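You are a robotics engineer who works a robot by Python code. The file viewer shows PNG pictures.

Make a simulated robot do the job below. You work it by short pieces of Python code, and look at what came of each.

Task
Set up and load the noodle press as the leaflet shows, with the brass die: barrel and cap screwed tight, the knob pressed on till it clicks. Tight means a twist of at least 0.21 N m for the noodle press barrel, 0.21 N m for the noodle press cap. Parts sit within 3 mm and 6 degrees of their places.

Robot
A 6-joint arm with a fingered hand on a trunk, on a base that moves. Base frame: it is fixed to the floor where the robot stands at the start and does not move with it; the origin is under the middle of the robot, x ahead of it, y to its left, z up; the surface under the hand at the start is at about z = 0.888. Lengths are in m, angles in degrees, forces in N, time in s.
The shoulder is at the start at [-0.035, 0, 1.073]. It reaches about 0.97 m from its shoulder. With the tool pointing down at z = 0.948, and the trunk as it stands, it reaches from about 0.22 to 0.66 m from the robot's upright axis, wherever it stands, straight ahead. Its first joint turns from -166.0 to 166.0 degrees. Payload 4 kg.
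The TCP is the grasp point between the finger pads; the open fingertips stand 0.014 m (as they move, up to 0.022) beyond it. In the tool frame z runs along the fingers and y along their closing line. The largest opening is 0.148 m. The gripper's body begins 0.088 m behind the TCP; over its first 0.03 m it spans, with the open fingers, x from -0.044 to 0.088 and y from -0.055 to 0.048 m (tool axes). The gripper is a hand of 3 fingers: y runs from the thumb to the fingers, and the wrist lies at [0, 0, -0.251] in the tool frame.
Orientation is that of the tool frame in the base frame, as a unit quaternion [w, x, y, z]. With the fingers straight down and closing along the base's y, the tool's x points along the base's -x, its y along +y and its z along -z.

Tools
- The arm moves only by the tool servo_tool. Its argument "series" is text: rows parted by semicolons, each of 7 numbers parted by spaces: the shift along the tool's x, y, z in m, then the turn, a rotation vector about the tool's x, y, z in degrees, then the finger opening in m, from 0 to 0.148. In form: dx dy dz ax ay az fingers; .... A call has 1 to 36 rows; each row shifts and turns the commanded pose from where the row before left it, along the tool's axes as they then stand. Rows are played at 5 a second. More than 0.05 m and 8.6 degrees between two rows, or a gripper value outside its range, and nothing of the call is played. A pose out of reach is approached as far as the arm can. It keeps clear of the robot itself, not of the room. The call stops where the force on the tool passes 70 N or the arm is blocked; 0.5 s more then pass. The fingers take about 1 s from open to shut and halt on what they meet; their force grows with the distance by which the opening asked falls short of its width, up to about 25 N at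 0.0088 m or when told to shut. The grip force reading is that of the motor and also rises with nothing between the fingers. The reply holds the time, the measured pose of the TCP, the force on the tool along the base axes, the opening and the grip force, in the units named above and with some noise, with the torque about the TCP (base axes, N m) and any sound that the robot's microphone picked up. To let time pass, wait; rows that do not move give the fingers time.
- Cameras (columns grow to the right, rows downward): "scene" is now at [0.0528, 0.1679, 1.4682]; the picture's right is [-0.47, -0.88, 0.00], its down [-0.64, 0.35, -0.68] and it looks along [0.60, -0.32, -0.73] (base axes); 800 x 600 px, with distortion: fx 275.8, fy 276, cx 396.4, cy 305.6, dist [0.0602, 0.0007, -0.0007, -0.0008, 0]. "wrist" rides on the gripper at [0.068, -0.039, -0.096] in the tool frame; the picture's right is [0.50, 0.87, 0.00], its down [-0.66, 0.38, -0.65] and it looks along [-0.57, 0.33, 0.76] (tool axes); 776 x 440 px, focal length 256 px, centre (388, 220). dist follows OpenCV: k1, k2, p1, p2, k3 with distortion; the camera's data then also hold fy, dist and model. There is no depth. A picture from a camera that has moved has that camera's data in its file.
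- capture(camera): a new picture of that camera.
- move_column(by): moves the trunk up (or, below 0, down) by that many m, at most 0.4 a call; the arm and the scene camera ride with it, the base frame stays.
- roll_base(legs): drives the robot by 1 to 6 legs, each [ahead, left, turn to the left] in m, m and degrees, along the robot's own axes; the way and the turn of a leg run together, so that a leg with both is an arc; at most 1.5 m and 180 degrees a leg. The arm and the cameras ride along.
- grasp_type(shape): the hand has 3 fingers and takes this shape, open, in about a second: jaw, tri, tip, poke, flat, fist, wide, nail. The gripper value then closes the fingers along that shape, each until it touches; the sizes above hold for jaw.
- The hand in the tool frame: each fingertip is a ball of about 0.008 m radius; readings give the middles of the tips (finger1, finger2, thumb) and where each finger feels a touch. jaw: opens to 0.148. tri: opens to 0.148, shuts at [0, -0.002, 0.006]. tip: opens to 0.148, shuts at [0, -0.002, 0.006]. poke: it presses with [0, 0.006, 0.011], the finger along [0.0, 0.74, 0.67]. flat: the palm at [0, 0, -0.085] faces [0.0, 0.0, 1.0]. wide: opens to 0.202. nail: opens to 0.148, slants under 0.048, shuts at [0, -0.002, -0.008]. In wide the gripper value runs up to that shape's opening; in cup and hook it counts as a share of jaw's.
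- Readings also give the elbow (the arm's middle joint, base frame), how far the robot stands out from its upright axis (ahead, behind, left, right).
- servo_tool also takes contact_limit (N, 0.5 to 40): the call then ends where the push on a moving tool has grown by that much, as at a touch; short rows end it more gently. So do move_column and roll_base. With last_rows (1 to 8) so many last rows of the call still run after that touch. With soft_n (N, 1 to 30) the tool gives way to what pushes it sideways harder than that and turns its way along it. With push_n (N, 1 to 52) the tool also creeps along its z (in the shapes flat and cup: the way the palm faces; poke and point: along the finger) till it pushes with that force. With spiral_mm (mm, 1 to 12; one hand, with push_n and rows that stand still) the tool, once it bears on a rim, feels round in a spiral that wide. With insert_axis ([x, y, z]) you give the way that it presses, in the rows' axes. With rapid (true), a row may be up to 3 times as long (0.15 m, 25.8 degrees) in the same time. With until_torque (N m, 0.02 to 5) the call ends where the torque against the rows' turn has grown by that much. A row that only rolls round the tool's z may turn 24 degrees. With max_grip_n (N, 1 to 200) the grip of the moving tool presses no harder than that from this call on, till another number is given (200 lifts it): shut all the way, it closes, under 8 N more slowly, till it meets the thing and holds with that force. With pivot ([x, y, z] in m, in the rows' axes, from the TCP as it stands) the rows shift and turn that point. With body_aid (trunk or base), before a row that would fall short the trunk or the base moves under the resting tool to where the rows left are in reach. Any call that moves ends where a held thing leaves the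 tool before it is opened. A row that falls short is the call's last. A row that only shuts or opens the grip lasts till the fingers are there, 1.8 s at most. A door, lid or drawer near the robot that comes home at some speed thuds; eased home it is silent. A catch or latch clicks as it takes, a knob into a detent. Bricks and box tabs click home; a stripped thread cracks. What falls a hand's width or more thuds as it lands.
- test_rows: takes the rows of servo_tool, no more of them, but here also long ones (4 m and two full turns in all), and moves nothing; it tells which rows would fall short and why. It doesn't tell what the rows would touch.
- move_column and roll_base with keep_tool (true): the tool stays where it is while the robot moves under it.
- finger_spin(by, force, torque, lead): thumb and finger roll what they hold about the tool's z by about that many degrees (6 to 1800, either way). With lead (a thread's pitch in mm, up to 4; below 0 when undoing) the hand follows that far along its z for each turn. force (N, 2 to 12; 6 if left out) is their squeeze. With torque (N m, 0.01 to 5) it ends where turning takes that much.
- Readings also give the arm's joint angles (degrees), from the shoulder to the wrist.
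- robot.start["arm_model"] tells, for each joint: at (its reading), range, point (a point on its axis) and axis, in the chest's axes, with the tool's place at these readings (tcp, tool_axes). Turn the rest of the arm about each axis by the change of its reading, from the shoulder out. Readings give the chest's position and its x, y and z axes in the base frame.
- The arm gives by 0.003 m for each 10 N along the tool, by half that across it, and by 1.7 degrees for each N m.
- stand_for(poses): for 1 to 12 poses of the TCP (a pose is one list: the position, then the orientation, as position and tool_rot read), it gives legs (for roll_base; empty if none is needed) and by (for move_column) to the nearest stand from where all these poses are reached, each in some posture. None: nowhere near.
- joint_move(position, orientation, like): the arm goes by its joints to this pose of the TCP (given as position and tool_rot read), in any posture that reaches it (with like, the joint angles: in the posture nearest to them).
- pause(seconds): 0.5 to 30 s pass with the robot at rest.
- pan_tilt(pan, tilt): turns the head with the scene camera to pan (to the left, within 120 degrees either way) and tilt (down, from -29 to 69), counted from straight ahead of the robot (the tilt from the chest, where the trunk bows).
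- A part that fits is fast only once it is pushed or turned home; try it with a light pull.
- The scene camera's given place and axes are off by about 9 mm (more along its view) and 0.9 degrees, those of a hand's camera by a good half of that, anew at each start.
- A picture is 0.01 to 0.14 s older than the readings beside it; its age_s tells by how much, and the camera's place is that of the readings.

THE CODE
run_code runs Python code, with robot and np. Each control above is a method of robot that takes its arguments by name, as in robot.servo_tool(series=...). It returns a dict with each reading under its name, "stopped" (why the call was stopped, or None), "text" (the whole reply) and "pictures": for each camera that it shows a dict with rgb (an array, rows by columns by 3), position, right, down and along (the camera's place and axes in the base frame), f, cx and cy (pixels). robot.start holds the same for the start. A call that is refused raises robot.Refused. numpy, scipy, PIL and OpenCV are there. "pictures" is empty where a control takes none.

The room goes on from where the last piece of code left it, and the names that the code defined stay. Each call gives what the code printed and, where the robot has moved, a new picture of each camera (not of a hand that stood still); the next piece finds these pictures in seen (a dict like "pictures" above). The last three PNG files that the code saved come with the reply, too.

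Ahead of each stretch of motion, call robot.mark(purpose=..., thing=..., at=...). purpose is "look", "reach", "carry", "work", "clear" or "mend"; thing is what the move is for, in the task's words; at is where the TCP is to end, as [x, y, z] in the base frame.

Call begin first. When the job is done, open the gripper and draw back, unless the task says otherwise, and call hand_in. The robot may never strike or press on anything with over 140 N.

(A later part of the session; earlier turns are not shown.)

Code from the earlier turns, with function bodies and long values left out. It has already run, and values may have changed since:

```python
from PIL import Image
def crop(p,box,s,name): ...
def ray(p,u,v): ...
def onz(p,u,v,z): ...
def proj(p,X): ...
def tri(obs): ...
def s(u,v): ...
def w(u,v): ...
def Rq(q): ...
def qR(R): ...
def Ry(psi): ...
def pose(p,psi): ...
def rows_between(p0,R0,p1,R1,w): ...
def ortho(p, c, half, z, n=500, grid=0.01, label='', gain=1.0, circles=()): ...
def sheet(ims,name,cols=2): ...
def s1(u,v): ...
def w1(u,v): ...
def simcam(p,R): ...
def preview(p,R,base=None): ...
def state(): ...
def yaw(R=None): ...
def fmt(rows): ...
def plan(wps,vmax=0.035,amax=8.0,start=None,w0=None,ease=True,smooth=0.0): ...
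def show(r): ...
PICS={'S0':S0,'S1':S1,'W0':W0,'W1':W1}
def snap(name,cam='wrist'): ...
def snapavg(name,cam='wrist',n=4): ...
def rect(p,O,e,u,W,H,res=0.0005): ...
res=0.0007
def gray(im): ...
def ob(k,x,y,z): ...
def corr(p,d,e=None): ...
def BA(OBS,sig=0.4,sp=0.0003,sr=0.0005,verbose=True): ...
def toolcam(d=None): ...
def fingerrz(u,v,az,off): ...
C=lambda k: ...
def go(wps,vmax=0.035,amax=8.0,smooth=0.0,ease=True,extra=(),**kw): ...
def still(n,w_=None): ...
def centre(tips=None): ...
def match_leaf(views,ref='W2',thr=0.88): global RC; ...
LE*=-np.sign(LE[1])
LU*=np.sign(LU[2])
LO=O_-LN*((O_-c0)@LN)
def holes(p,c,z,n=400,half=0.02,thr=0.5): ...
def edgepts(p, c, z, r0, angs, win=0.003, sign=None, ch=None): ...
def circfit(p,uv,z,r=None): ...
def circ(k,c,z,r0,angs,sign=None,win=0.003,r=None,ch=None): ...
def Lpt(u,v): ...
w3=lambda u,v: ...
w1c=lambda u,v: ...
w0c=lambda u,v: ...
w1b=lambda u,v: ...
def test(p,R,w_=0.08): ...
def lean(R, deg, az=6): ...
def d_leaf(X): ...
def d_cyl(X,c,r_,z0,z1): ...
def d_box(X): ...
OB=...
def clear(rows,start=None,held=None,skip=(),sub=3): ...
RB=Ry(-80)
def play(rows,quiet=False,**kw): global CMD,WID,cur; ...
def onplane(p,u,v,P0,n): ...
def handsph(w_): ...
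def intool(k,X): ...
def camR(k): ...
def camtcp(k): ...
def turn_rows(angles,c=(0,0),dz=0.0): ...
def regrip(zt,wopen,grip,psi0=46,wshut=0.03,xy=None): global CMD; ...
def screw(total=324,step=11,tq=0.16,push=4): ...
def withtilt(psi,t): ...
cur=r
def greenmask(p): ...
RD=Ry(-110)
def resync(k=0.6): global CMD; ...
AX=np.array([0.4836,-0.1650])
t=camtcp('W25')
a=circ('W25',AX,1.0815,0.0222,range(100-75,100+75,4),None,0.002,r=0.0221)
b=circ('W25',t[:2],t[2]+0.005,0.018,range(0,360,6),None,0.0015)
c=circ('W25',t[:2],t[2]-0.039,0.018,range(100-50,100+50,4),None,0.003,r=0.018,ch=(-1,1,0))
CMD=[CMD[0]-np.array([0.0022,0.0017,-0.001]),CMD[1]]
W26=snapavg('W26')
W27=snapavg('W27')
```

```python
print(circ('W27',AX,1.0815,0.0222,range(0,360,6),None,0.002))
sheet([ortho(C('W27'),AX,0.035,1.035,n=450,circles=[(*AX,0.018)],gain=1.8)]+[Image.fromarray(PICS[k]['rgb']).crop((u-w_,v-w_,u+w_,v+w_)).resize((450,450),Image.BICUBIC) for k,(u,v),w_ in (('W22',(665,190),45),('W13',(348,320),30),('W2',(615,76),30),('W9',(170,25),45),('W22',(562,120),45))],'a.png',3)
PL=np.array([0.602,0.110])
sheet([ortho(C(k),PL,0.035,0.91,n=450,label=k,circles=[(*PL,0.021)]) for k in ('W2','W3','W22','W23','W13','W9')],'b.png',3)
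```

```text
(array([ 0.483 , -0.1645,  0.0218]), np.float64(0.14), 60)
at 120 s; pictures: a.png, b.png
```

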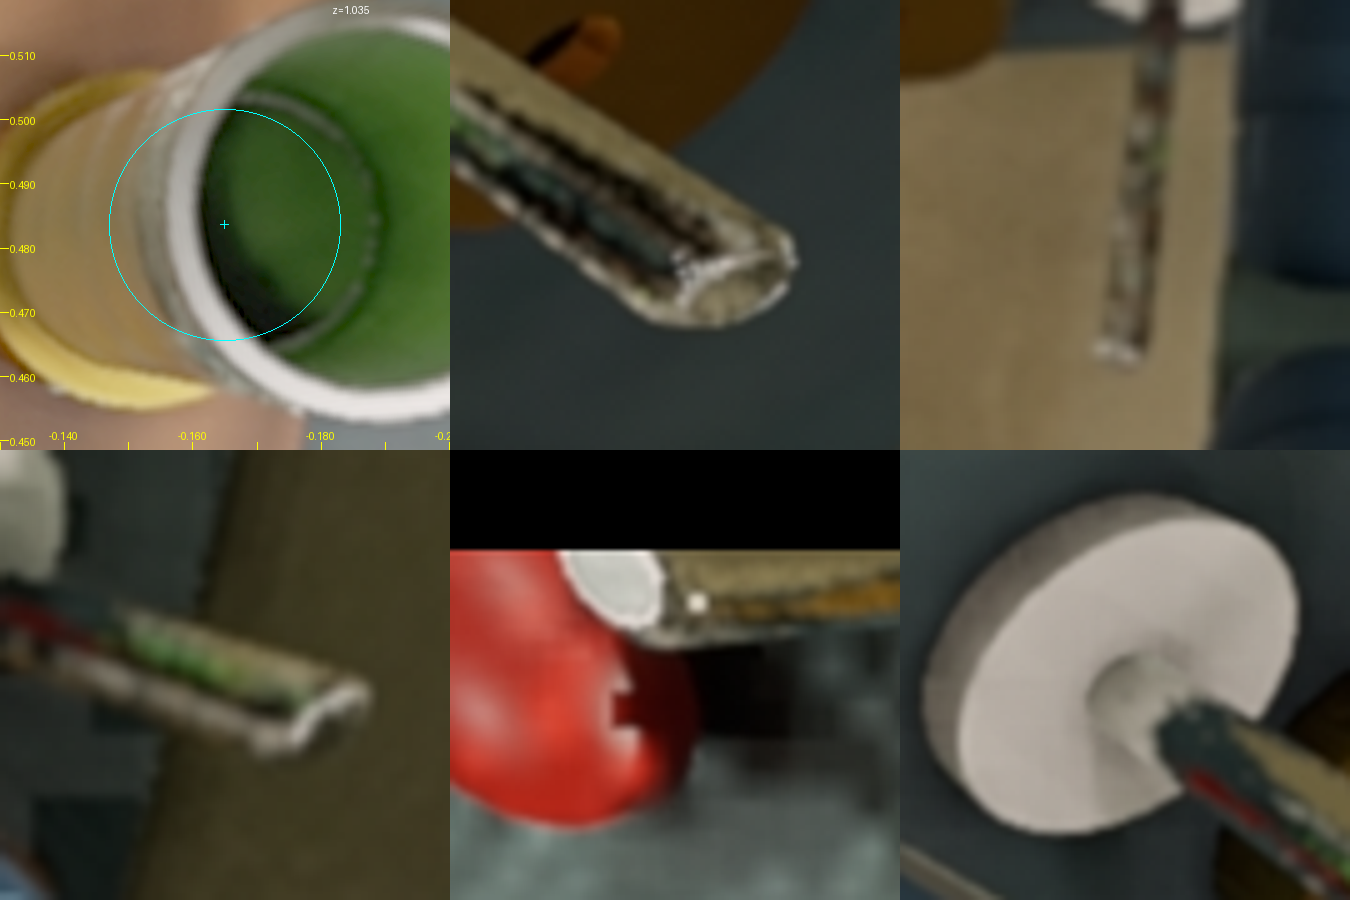

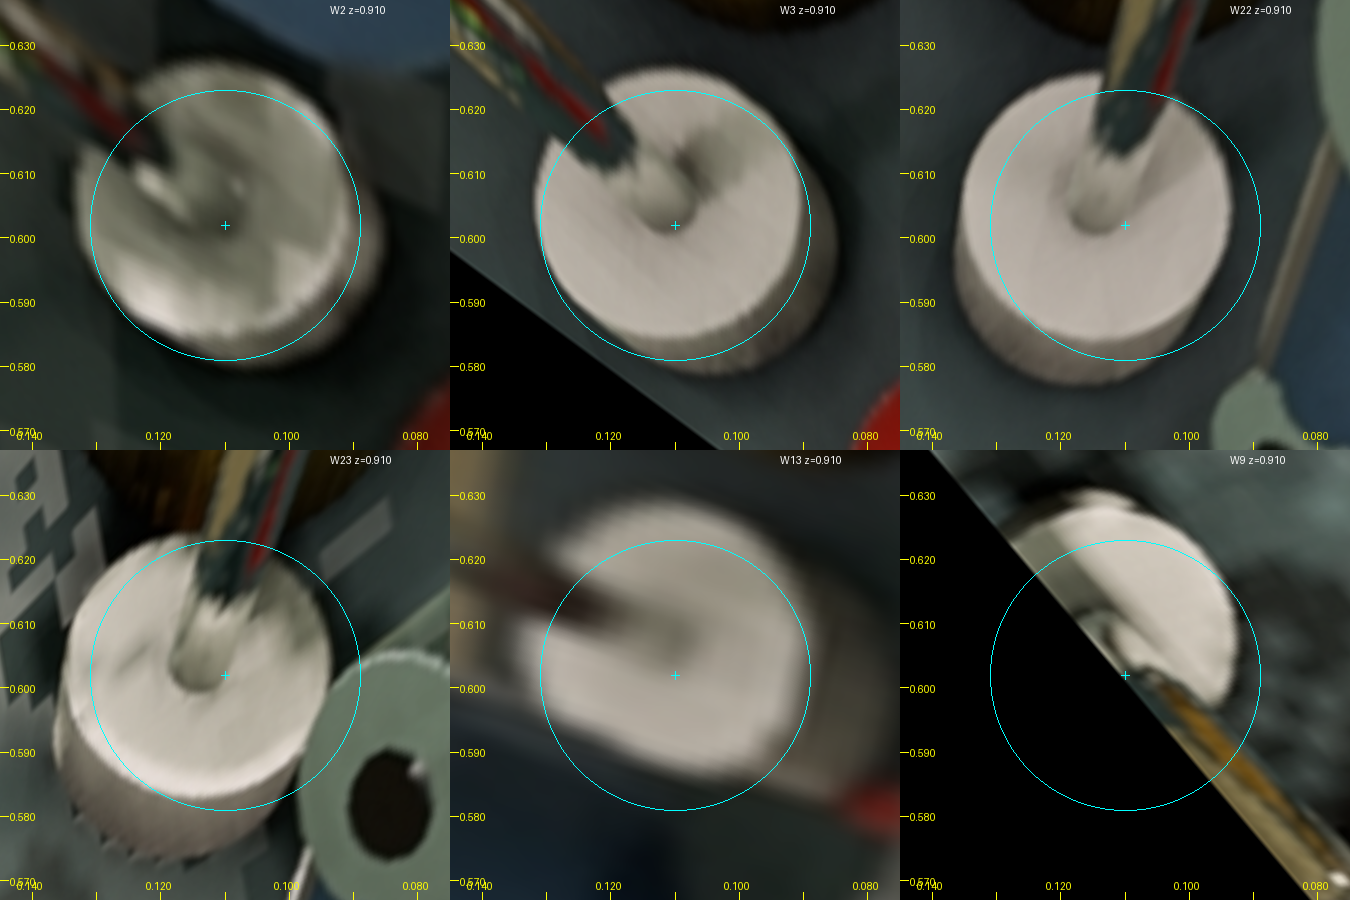

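```python
X,e=tri([(C('W22'),677,203),(C('W13'),347.3,337.3),(C('W2'),629.7,82),(C('W9'),157.4,6)]); print(X,e)
PL=np.array([0.6058,0.1128]); ZR=X[2]
OB['rod']=(PL,0.005,0.9,ZR); OB['disc']=(PL,0.021,0.9,0.91); HW=0
RP=Ry(-110)
rows=plan([((0.50,-0.06,1.125),RP,0.048),((0.59,0.10,1.08),RP,0.04),((*PL,ZR+0.035),RP,0.04)],0.04,start=tuple(CMD),smooth=0.8); clear(rows)
st=(np.r_[PL,ZR+0.035],RP); clear(plan([((*PL,ZR-0.015),RP,0.035)],0.01,start=st,w0=0.04),start=st)
```

```text
[0.607  0.1133 0.9984] [[-1.6, 0.8], [0.7, 0.6], [-1.3, 1.3], [1.9, -1.0]]
rod 28 mm (row 10, [ 0.   -0.03  0.  ]); press 32 mm (row 2, [-0.03  0.02  0.  ])
rod 10 mm (row 6, [ 0.   -0.03  0.  ])
at 120 s; pictures: none, as the robot has not moved
```

```python
robot.mark(purpose="reach",thing="plunger",at=[0.606,0.113,0.987])
play(rows+still(1,0.04))
W28=snapavg('W28')
print(circ('W28',PL,0.909,0.021,range(0,360,6),None,0.003))
sheet([ortho(C('W28'),PL,0.035,0.909,n=500,circles=[(*PL,0.021)]),ortho(C('W28'),PL,0.02,0.998,n=500,circles=[(*PL,0.005)])],'a.png')
```

```text
t 122.6 pos [0.6073, 0.1131, 1.033] yaw -110.0 tilt [ 0.0007 -0.0044] F [0.3, 0.3, 0.0] T [0.03, 0.01, 0.01] w 0.039 g 0.1 j [-19.0, 20.2, 0.0, 83.0, -3.7, 67.7, 34.8]
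    fingertips: [[0.0239, 0.0136, 0.0059], [-0.0238, 0.0141, 0.0053], [0.0001, -0.0288, 0.0059]]
    joints allow a turn about the tool's z of: [130.0, -200.0]
    stops so far: 1
    cmd [0.6058 0.1128 1.0334] yaw -110.0 [-0.  0.]
(array([0.6062, 0.1123, 0.0213]), np.float64(0.14), 60)
at 123 s; pictures: scene, wrist, a.png
```

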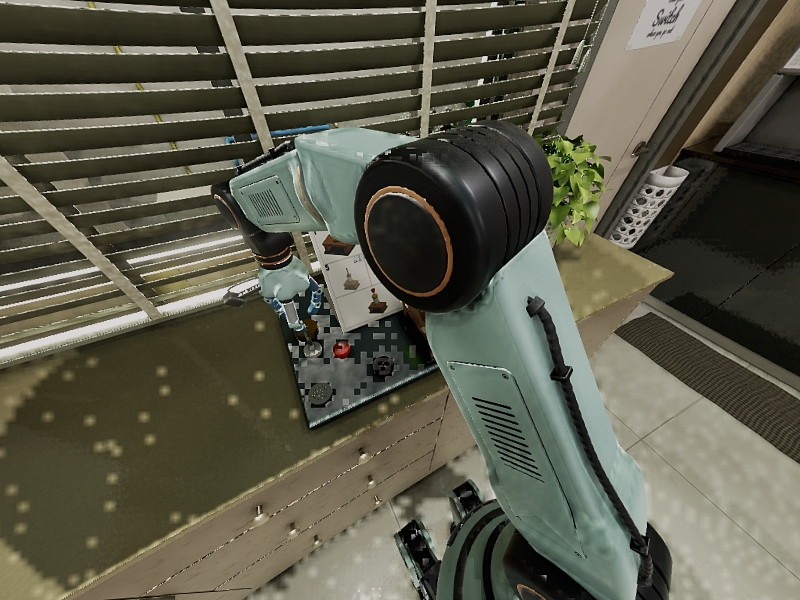

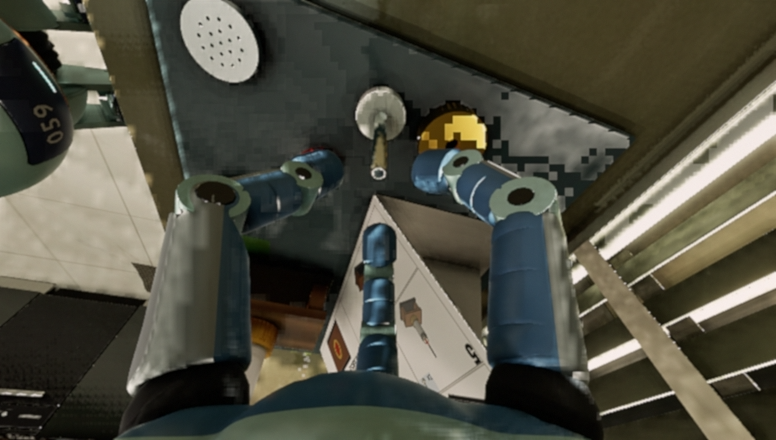

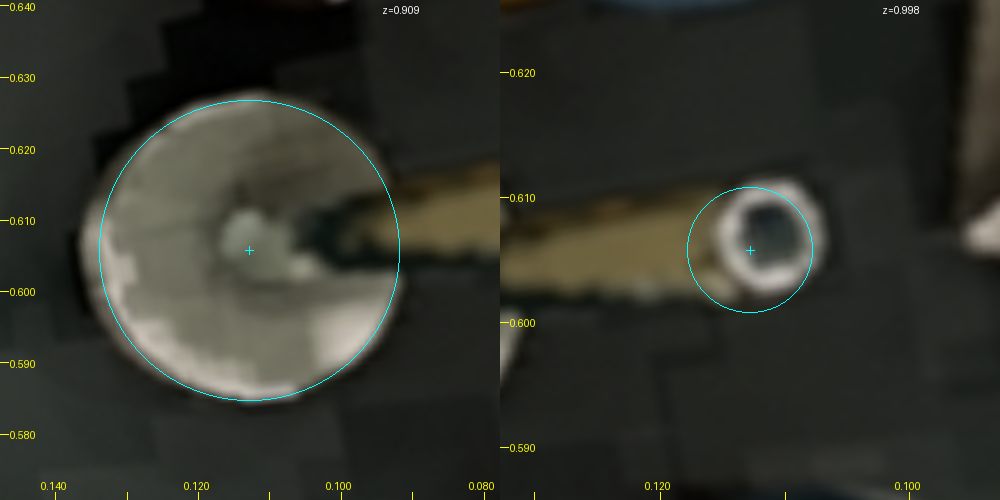

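```python
PL=np.array([0.6064,0.1122]); resync(0.6)
go([((*PL,0.988),RP,0.028)],vmax=0.015,extra=still(1,0.026))
W29=snapavg('W29'); 
t=camtcp('W29'); print(t,circ('W29',PL,0.909,0.021,range(0,360,6),None,0.003))
sheet([ortho(C('W29'),PL,0.02,1.0,n=500,circles=[(*t[:2],0.004)])],'a.png',1)
```

```text
t 124.4 pos [0.6089, 0.1118, 0.988] yaw -110.0 tilt [ 0.0023 -0.0033] F [0.3, 0.0, -0.3] T [-0.02, 0.0, -0.01] w 0.0279 g 0.1 j [-18.7, 22.5, 0.0, 86.9, -3.8, 61.4, 34.8]
    fingertips: [[0.0179, 0.0111, 0.0067], [-0.0184, 0.0116, 0.0056], [0.0005, -0.0214, 0.0068]]
    joints allow a turn about the tool's z of: [130.0, -200.0]
    stops so far: 1
    cmd [0.6064 0.1122 0.988 ] yaw -110.0 [-0.  0.]
[0.608  0.1118 0.9879] (array([0.6069, 0.1135, 0.021 ]), np.float64(0.14), 60)
at 124 s; pictures: scene, wrist, a.png
```

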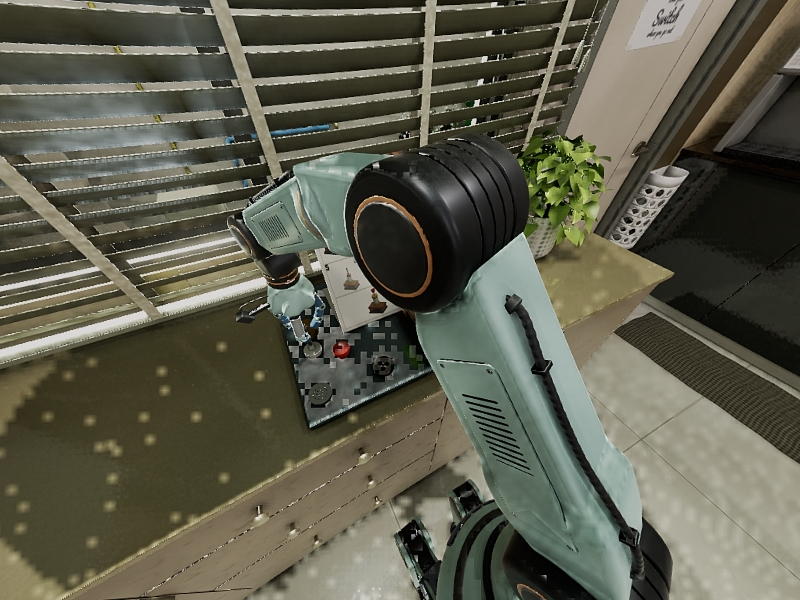

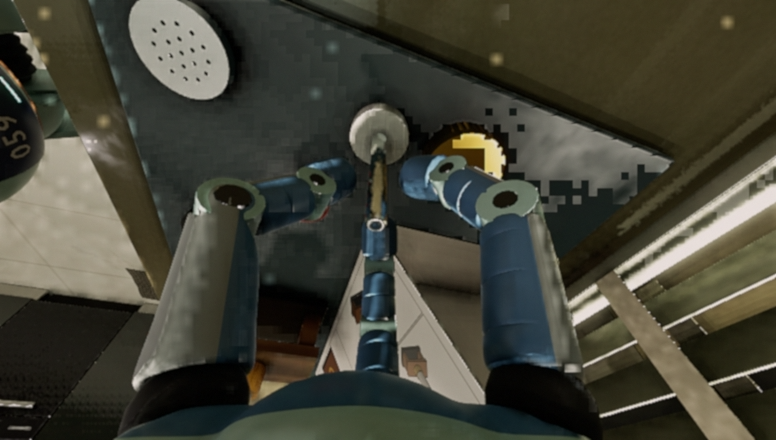

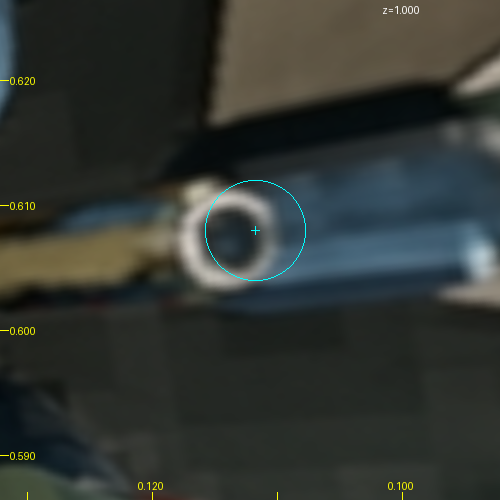

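```python
d=CMD[1].inv().apply([-0.001,0.0012,0])
play([[*d,0,0,0,0.018],[0,0,0,0,0,0,0.011],[0,0,0,0,0,0,0.005],[0,0,0,0,0,0,0.0],[0,0,0,0,0,0,0.0]],max_grip_n=12); print(centre())
W30=snapavg('W30'); t=camtcp('W30'); print(t,circ('W30',PL,0.909,0.021,range(0,360,6),None,0.003))
crop(W30,(300,80,460,280),4,'a.png')
```

```text
t 126.4 pos [0.6061, 0.1129, 0.9881] yaw -110.0 tilt [ 0.0023 -0.0033] F [0.0, 0.2, -0.8] T [0.0, -0.01, 0.02] w 0.0109 g 9.4 j [-18.8, 22.4, 0.0, 87.2, -3.9, 61.2, 35.0]
    mean force: [0.14, 0.07, 0.5]
    fingertips: [[0.0091, 0.0051, 0.0039], [-0.0102, 0.005, 0.004], [-0.0003, -0.0101, 0.0054]]
    touch: [[0.0039, 0.0032, 0.0048], [-0.0054, 0.0032, 0.0031], [-0.0009, -0.0051, 0.0046]]
    joints allow a turn about the tool's z of: [130.0, -200.0]
    stops so far: 1
    cmd [0.6054 0.1134 0.988 ] yaw -110.0 [-0.  0.]
(array([-0.0005,  0.0005]), np.float64(0.010649167241801405))
[0.6061 0.1142 0.9879] (array([0.6078, 0.1136, 0.0212]), np.float64(0.09), 60)
at 126 s; pictures: scene, wrist, a.png
```

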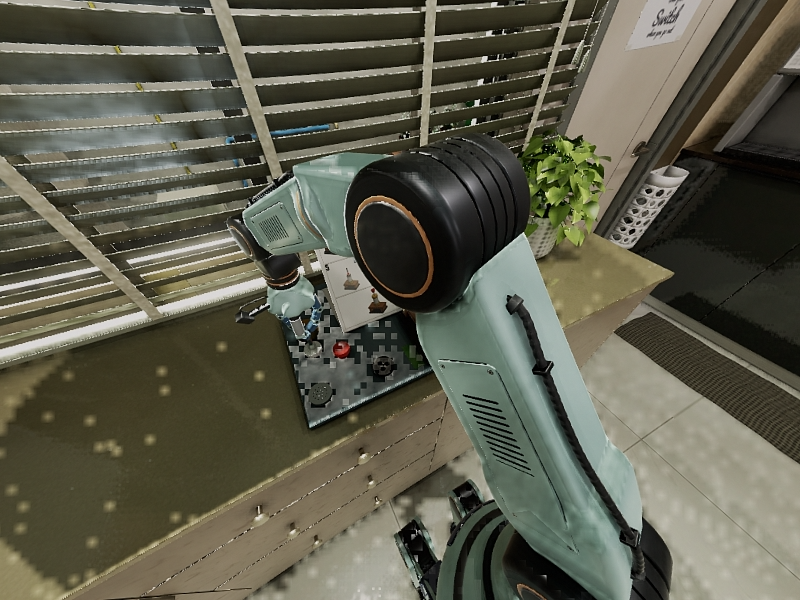

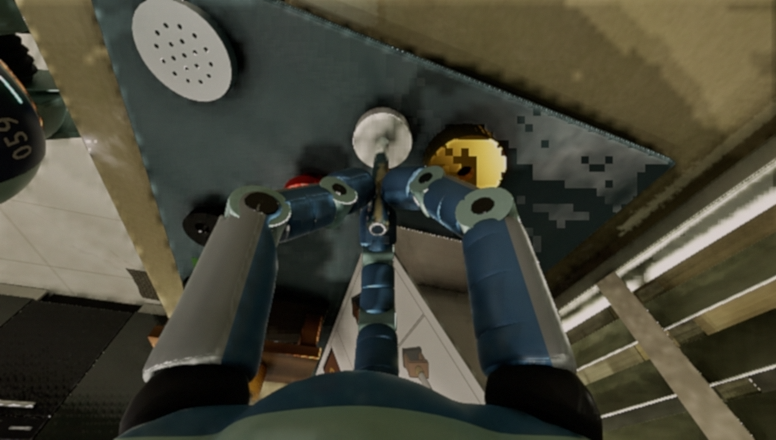

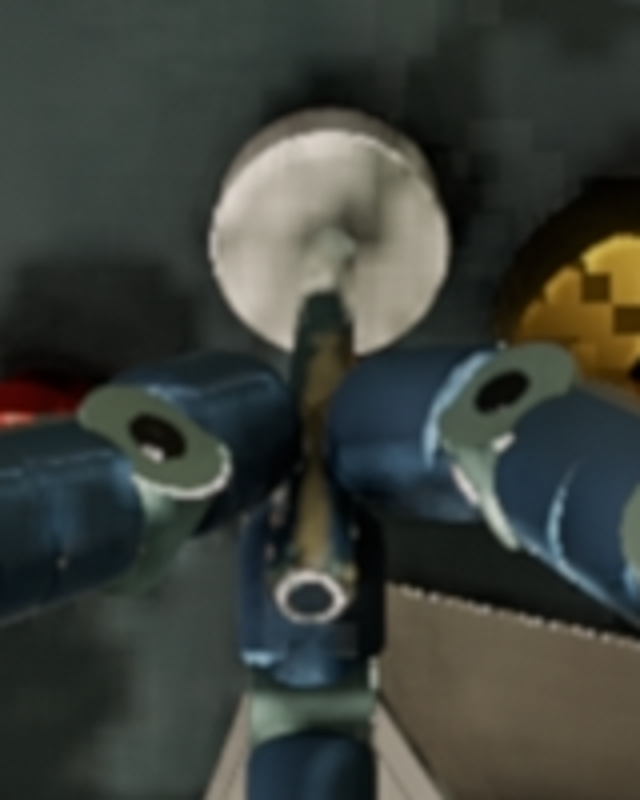

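```python
OB.pop('rod'); OB.pop('disc'); HW=0.01
held=np.array([[0.016*np.cos(a),0.016*np.sin(a),0.083,0.005] for a in np.radians(np.arange(0,360,30))])
robot.mark(purpose="carry",thing="plunger",at=[0.4836,-0.165,1.123])
p0=CMD[0]
rows=plan([((p0[0],p0[1],1.04),RP,0),((0.56,0.06,1.16),RP,0),((0.505,-0.08,1.2),RP,0),((*AX,1.2),RP,0),((*AX,1.183),RP,0)],0.03,start=tuple(CMD),smooth=0.7); clear(rows,held=held)
play(rows+still(2)); print(centre())
W31=snapavg('W31'); t=camtcp('W31')
a=circ('W31',AX,1.0815,0.025,range(100-75,100+75,4),-1,0.002); print('barrel out',a)
b=circ('W31',t[:2],t[2]-0.079,0.0212,range(0,360,6),None,0.003); print('disc',b,t)
sheet([ortho(C('W31'),AX,0.04,1.0815,n=600,circles=[(*AX,0.0221),(*AX,0.025)]),ortho(C('W31'),AX,0.04,t[2]-0.079,n=600,circles=[(*b[0][:2],0.0212)])],'a.png')
```

```text
mat 3 mm (row 0, [0.02 0.   0.08]); press 12 mm (row 16, [0.02 0.   0.08]); cap 13 mm (row 0, [0.   0.02 0.08]); knob 33 mm (row 0, [-0.01 -0.01  0.08])
t 130.3 pos [0.4835, -0.1647, 1.1821] yaw -110.0 tilt [-0.0039  0.0021] F [-0.1, -0.2, -1.0] T [0.01, 0.02, 0.0] w 0.0111 g 11.9 j [18.9, 0.1, 0.0, 87.4, 3.3, 83.5, -4.5]
    mean force: [-0.22, -0.12, -0.9]
    fingertips: [[0.0091, 0.0051, 0.0039], [-0.009, 0.0052, 0.0046], [-0.0003, -0.0101, 0.0054]]
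    touch: [[0.0041, 0.0027, 0.0039], [-0.0045, 0.0031, 0.0039], [-0.0004, -0.0052, 0.0043]]
    joints allow a turn about the tool's z of: [170.0, -160.0]
    stops so far: 1
    cmd [ 0.4836 -0.165   1.183 ] yaw -110.0 [-0. -0.]
(array([0.    , 0.0002]), np.float64(0.010312070353305629))
barrel out (array([ 0.4848, -0.1659,  0.0258]), np.float64(0.14), 38)
disc (array([ 0.4849, -0.1645,  0.0224]), np.float64(0.52), 60) [ 0.4839 -0.1651  1.1816]
at 130 s; pictures: scene, wrist, a.png
```

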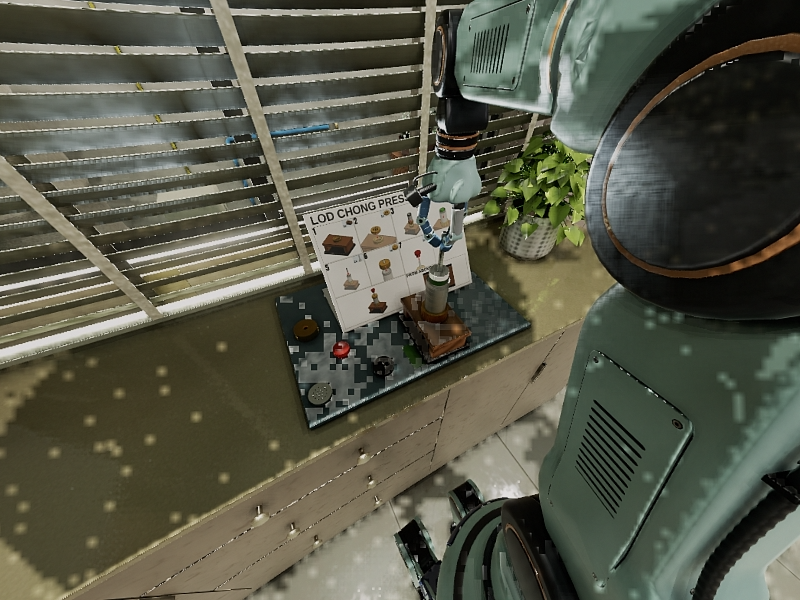

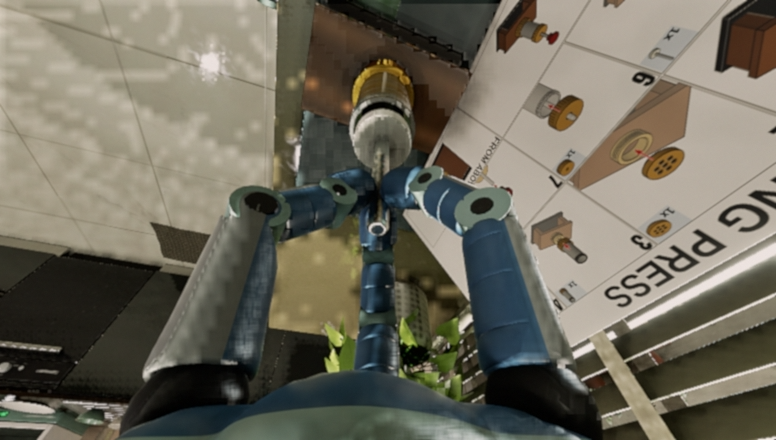

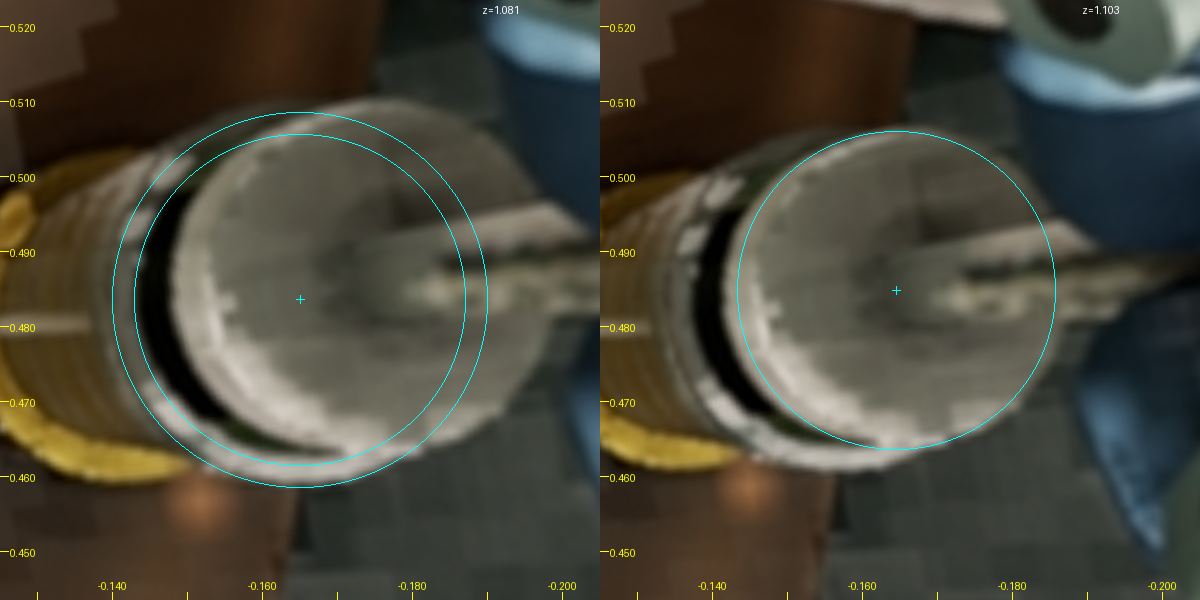

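```python
go([((AX[0]-0.0003,AX[1],1.163),RP,0)],vmax=0.003,ease=False,contact_limit=2.5)
if not cur['stopped']: go([((AX[0]-0.0003,AX[1],1.117),RP,0)],vmax=0.005,ease=False,contact_limit=2.5)
W32=snapavg('W32'); crop(W32,(300,60,460,260),4,'a.png')
```

```text
t 132.1 pos [0.4848, -0.1637, 1.1637] yaw -110.0 tilt [-0.0011  0.0016] F [-0.6, 0.0, -0.8] T [-0.03, 0.04, -0.01] w 0.0111 g 11.6 j [18.6, 0.3, 0.0, 90.2, 3.2, 80.4, -4.3]
    fingertips: [[0.0091, 0.0051, 0.0039], [-0.009, 0.0052, 0.0046], [-0.0003, -0.0101, 0.0054]]
    touch: [[0.0042, 0.003, 0.0037], [-0.0052, 0.0038, 0.0037], [-0.0006, -0.0046, 0.0034]]
    joints allow a turn about the tool's z of: [170.0, -160.0]
    stops so far: 1
    cmd [ 0.4833 -0.165   1.163 ] yaw -110.0 [0. 0.]
t 134.3 pos [0.4835, -0.164, 1.1346] yaw -110.0 tilt [-0.0011  0.0016] F [0.2, 0.7, -0.1] T [-0.01, 0.04, -0.01] w 0.0115 g 12.2 j [18.4, 0.7, 0.0, 94.7, 3.2, 75.6, -4.4]
    fingertips: [[0.0092, 0.0062, 0.0043], [-0.0093, 0.0058, 0.0038], [-0.0003, -0.0088, 0.0041]]
    touch: [[0.0045, 0.0032, 0.0038], [-0.0054, 0.0028, 0.004], [-0.0006, -0.0043, 0.004]]
    joints allow a turn about the tool's z of: [170.0, -160.0]
    stops so far: 1
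    stopped in row 8: the force on the tool changed by as much as was asked; the commanded pose now lies on the row's line, as far along as the tool got
    cmd [ 0.4833 -0.165   1.1344] yaw -110.0 [0. 0.]
at 134 s; pictures: scene, wrist, a.png
```

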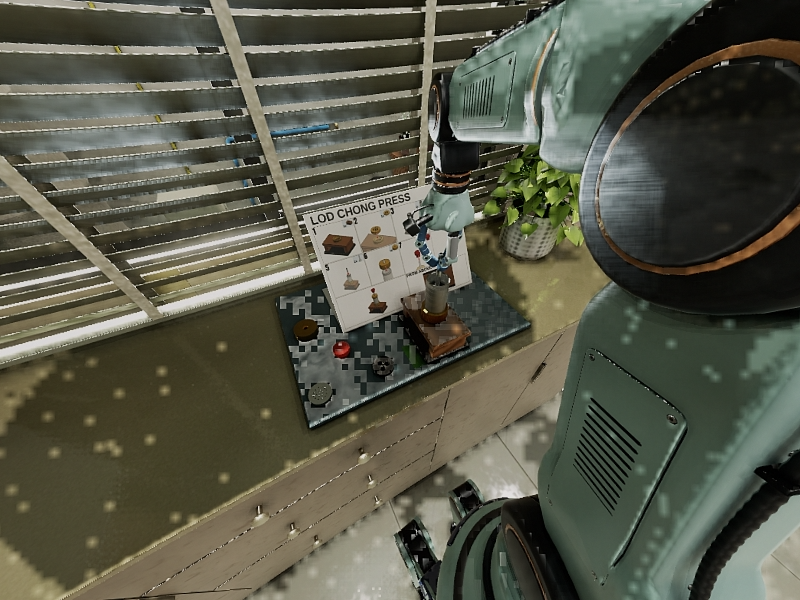

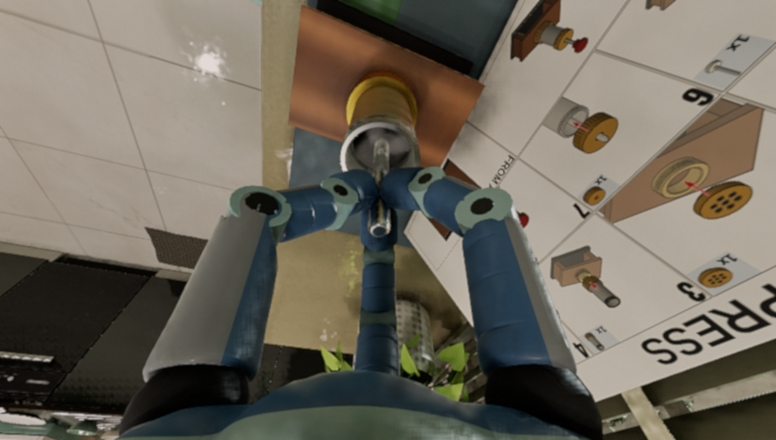

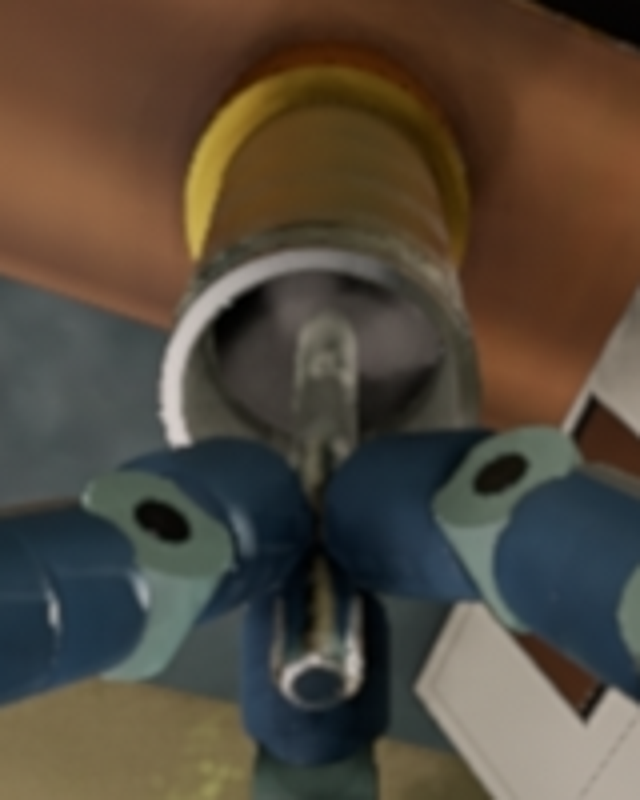

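```python
A25=(0.4825,-0.1655)
ims=[ortho(C('W25'),A25,0.035,z,n=450,circles=[(*A25,0.022),(*A25,0.0116+0.003)],gain=2.0,label='W25') for z in (0.991,1.002)]
ims.append(Image.fromarray((255*(PICS['W25']['rgb']/255.)**0.5).astype(np.uint8)).crop((358,105,408,155)).resize((450,450),Image.BICUBIC))
A27=(0.483,-0.1645)
ims+=[ortho(C('W27'),A27,0.035,z,n=450,circles=[(*A27,0.018),(*A27,0.022)],gain=2.0,label='W27') for z in (1.035,1.046)]
ims.append(ortho(C('W32'),AX,0.035,1.0555,n=450,circles=[(*AX,0.021)],gain=1.5,label='W32'))
sheet(ims,'a.png',3)
sheet([Image.fromarray(PICS[k]['rgb']).crop(b).resize((600,600),Image.LANCZOS) for k,b in (('W19',(585,330,685,430)),('W19',(610,30,776,196)),('W18',(130,95,250,215)),('W16',(30,150,160,280)))],'b.png')
```

```text
at 134 s; pictures: a.png, b.png
```

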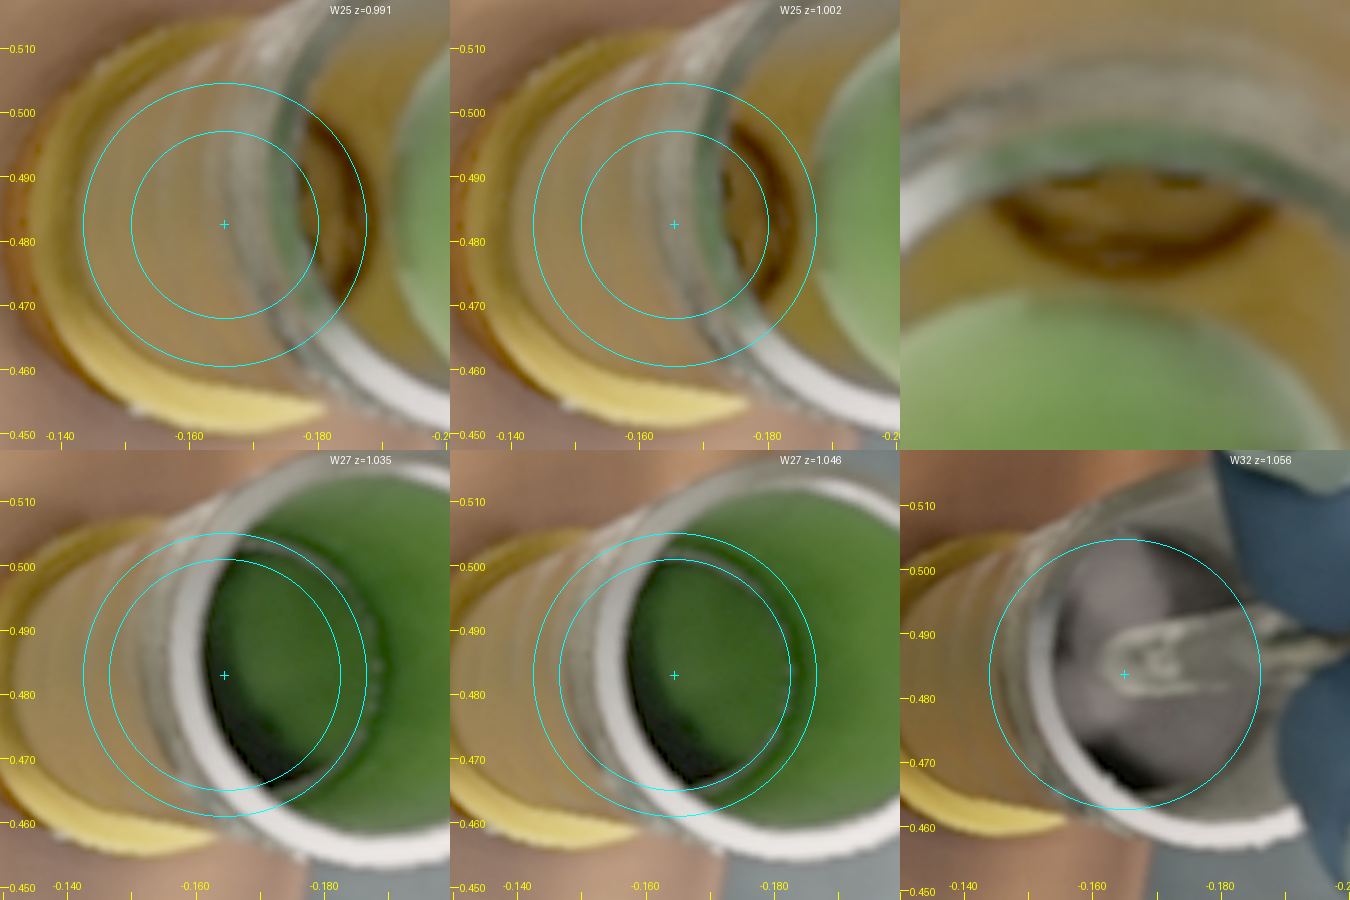

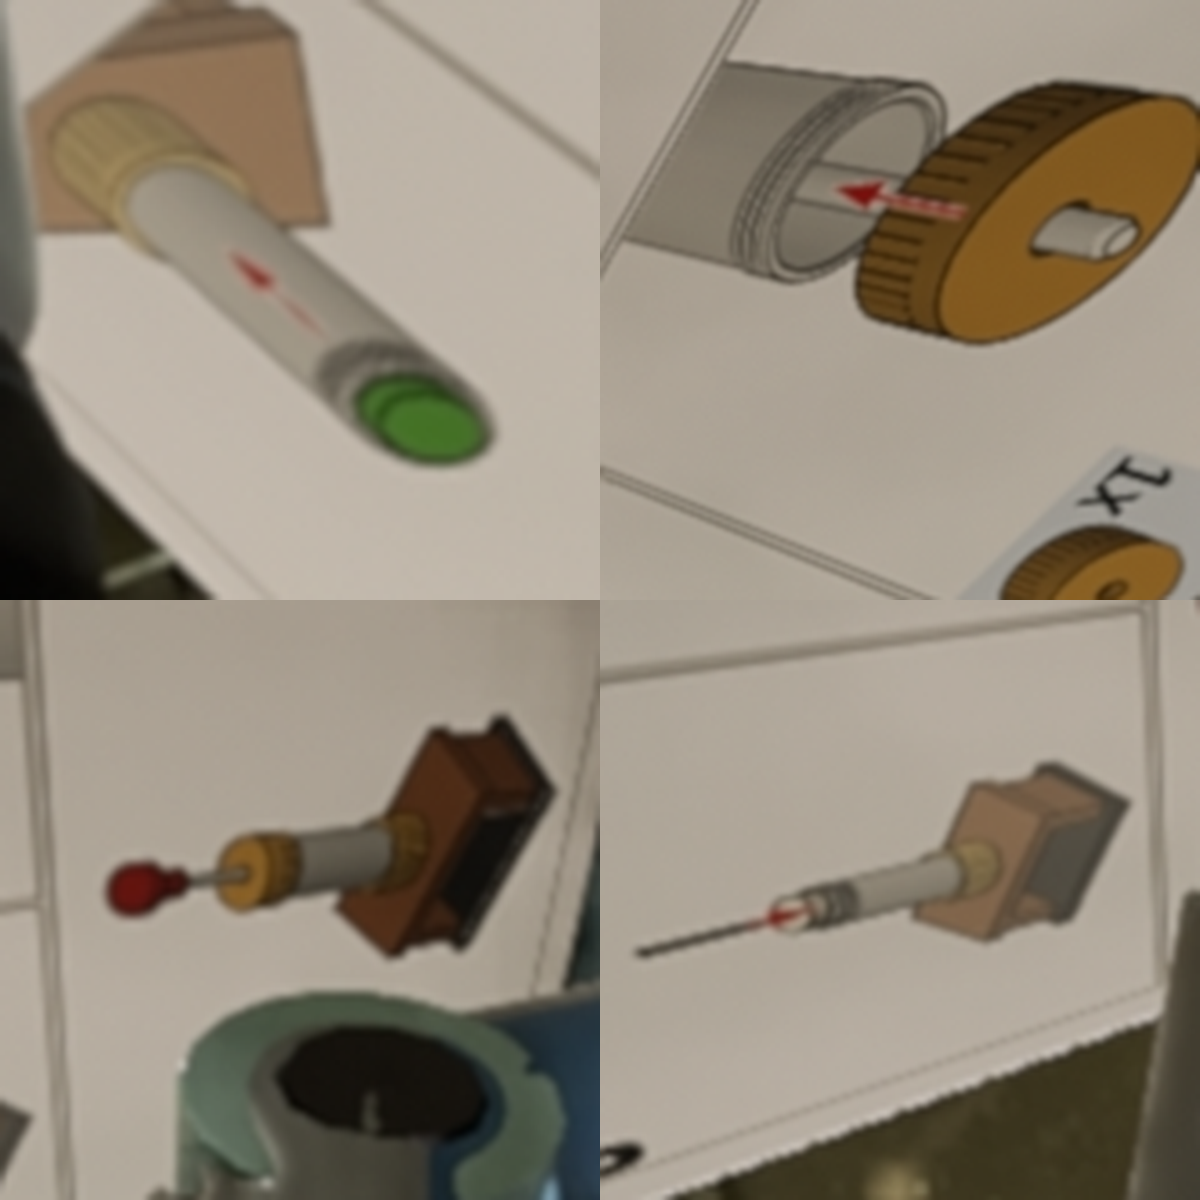

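```python
def leafcrop(k,u0,v0,u1,v1,s=8):
    O=LO+u0*res*LE+(0.34-v1*res)*LU
    return Image.fromarray(rect(C(k),O,LE,LU,(u1-u0)*res+1e-9,(v1-v0)*res+1e-9,res/s)[0])
ims=[leafcrop(k,210,222,290,322,8) for k in ('W16','W19')]
sheet(ims,'a.png',2)
ims=[leafcrop('W18',132,318,222,438,7),leafcrop('W13',348,222,438,342,7)]
sheet(ims,'b.png',2)
```

```text
at 134 s; pictures: a.png, b.png
```

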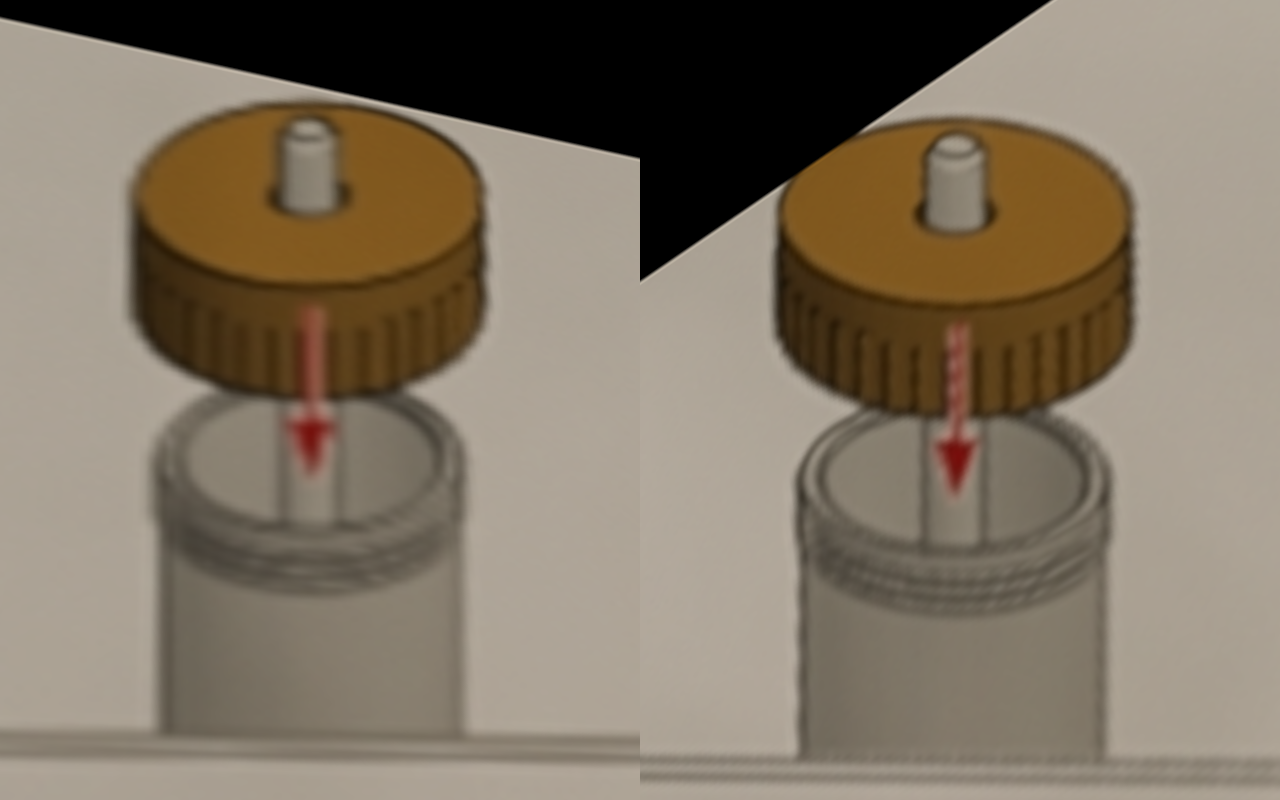

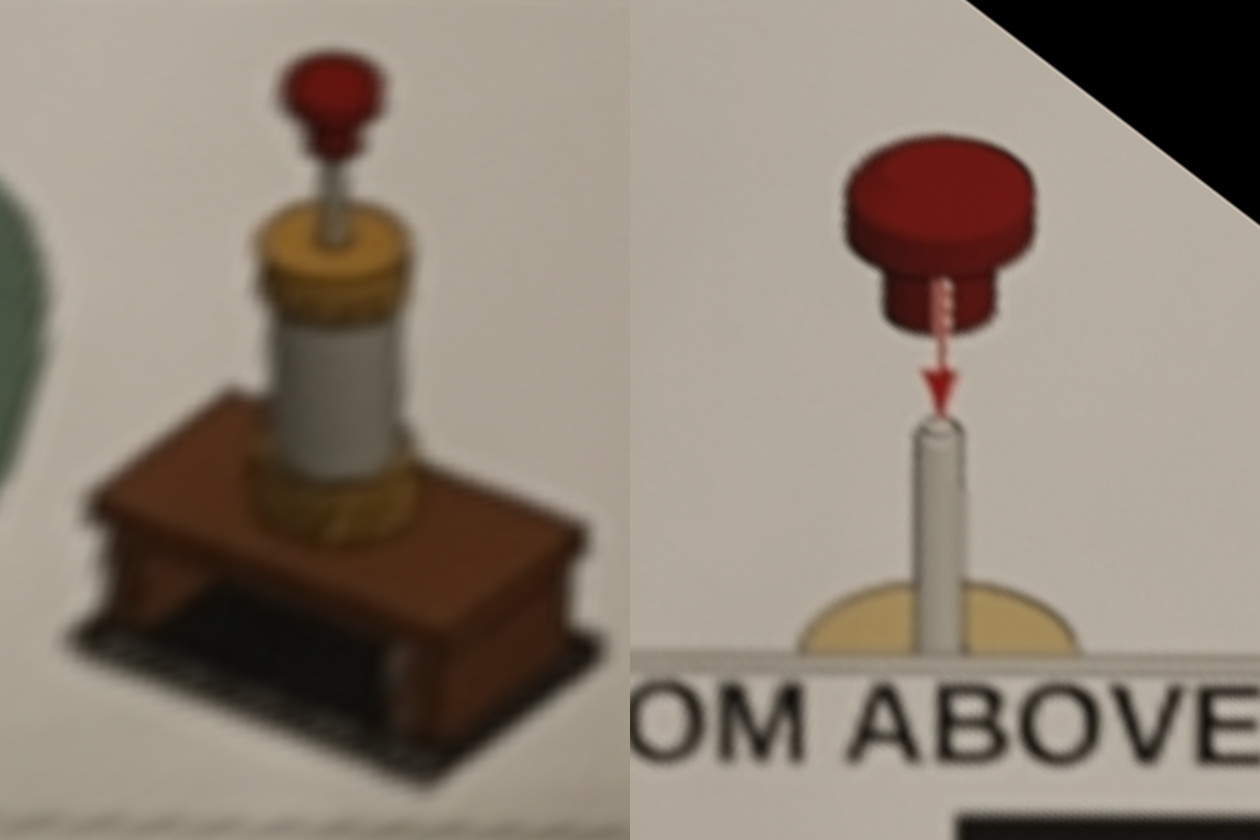

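```python
robot.mark(purpose="clear",thing="plunger",at=[0.4836,-0.165,1.18])
play([[0,0,0,0,0,0,0.014],[0,0,0,0,0,0,0.024],[0,0,0,0,0,0,0.034]]+plan([((*AX,1.18),RP,0.055)],0.025,start=tuple(CMD),w0=0.036))
W33=snapavg('W33')
print(circ('W33',AX,1.0815,0.025,range(0,360,6),-1,0.002))
OB['prod']=(AX,0.005,1.08,1.147); HW=0
CP=np.array([0.6675,0.1]); OB['cap']=(CP,0.029,0.9,0.922)
robot.mark(purpose="reach",thing="cap",at=[0.6675,0.1,0.919])
rows=plan([((0.51,-0.07,1.17),Ry(-100),0.07),((0.63,0.11,1.06),RB,0.078),((*CP,1.0),RB,0.078),((*CP,0.96),RB,0.078)],0.04,start=tuple(CMD),smooth=0.8); clear(rows)
play(rows+still(1,0.078))
W34=snapavg('W34')
print(circ('W34',CP,0.9215,0.029,range(0,360,6),None,0.004))
sheet([ortho(C('W33'),AX,0.02,1.146,n=500,circles=[(*AX,0.005)]),ortho(C('W34'),CP,0.04,0.9215,n=500,circles=[(*CP,0.029),(*CP,0.0065)],gain=1.3)],'a.png')
```

```text
t 137.0 pos [0.4834, -0.1647, 1.1791] yaw -110.0 tilt [-0.0011  0.0016] F [0.8, -0.8, 0.0] T [0.0, 0.02, 0.02] w 0.0536 g 0.1 j [18.8, 0.2, 0.0, 87.9, 3.2, 82.8, -4.4]
    fingertips: [[0.0315, 0.0176, 0.0057], [-0.0304, 0.0182, 0.0064], [0.0001, -0.0358, 0.0065]]
    joints allow a turn about the tool's z of: [170.0, -160.0]
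    stops so far: 1
    cmd [ 0.4836 -0.165   1.18  ] yaw -110.0 [ 0. -0.]
(array([ 0.4843, -0.1653,  0.0256]), np.float64(0.13), 59)
prod 18 mm (row 1, [-0.03  0.02  0.  ]); leaflet 23 mm (row 11, [-0.05  0.03 -0.04]); cap 28 mm (row 13, [ 0.   -0.05  0.  ])
t 140.3 pos [0.6689, 0.0985, 0.9573] yaw -80.2 tilt [ 0.0031 -0.0026] F [-1.4, -0.3, 0.0] T [0.0, 0.0, -0.01] w 0.0762 g 0.1 j [-15.8, 32.9, 0.0, 73.4, -3.0, 64.3, 1.7]
    fingertips: [[0.0406, 0.0235, 0.0056], [-0.04, 0.0228, 0.0061], [0.0001, -0.0469, 0.0063]]
    joints allow a turn about the tool's z of: [170.0, -170.0]
    stops so far: 1
    cmd [0.6675 0.1    0.96  ] yaw -80.0 [-0.  0.]
(array([0.666 , 0.1022, 0.0296]), np.float64(1.31), 60)
at 140 s; pictures: scene, wrist, a.png
```

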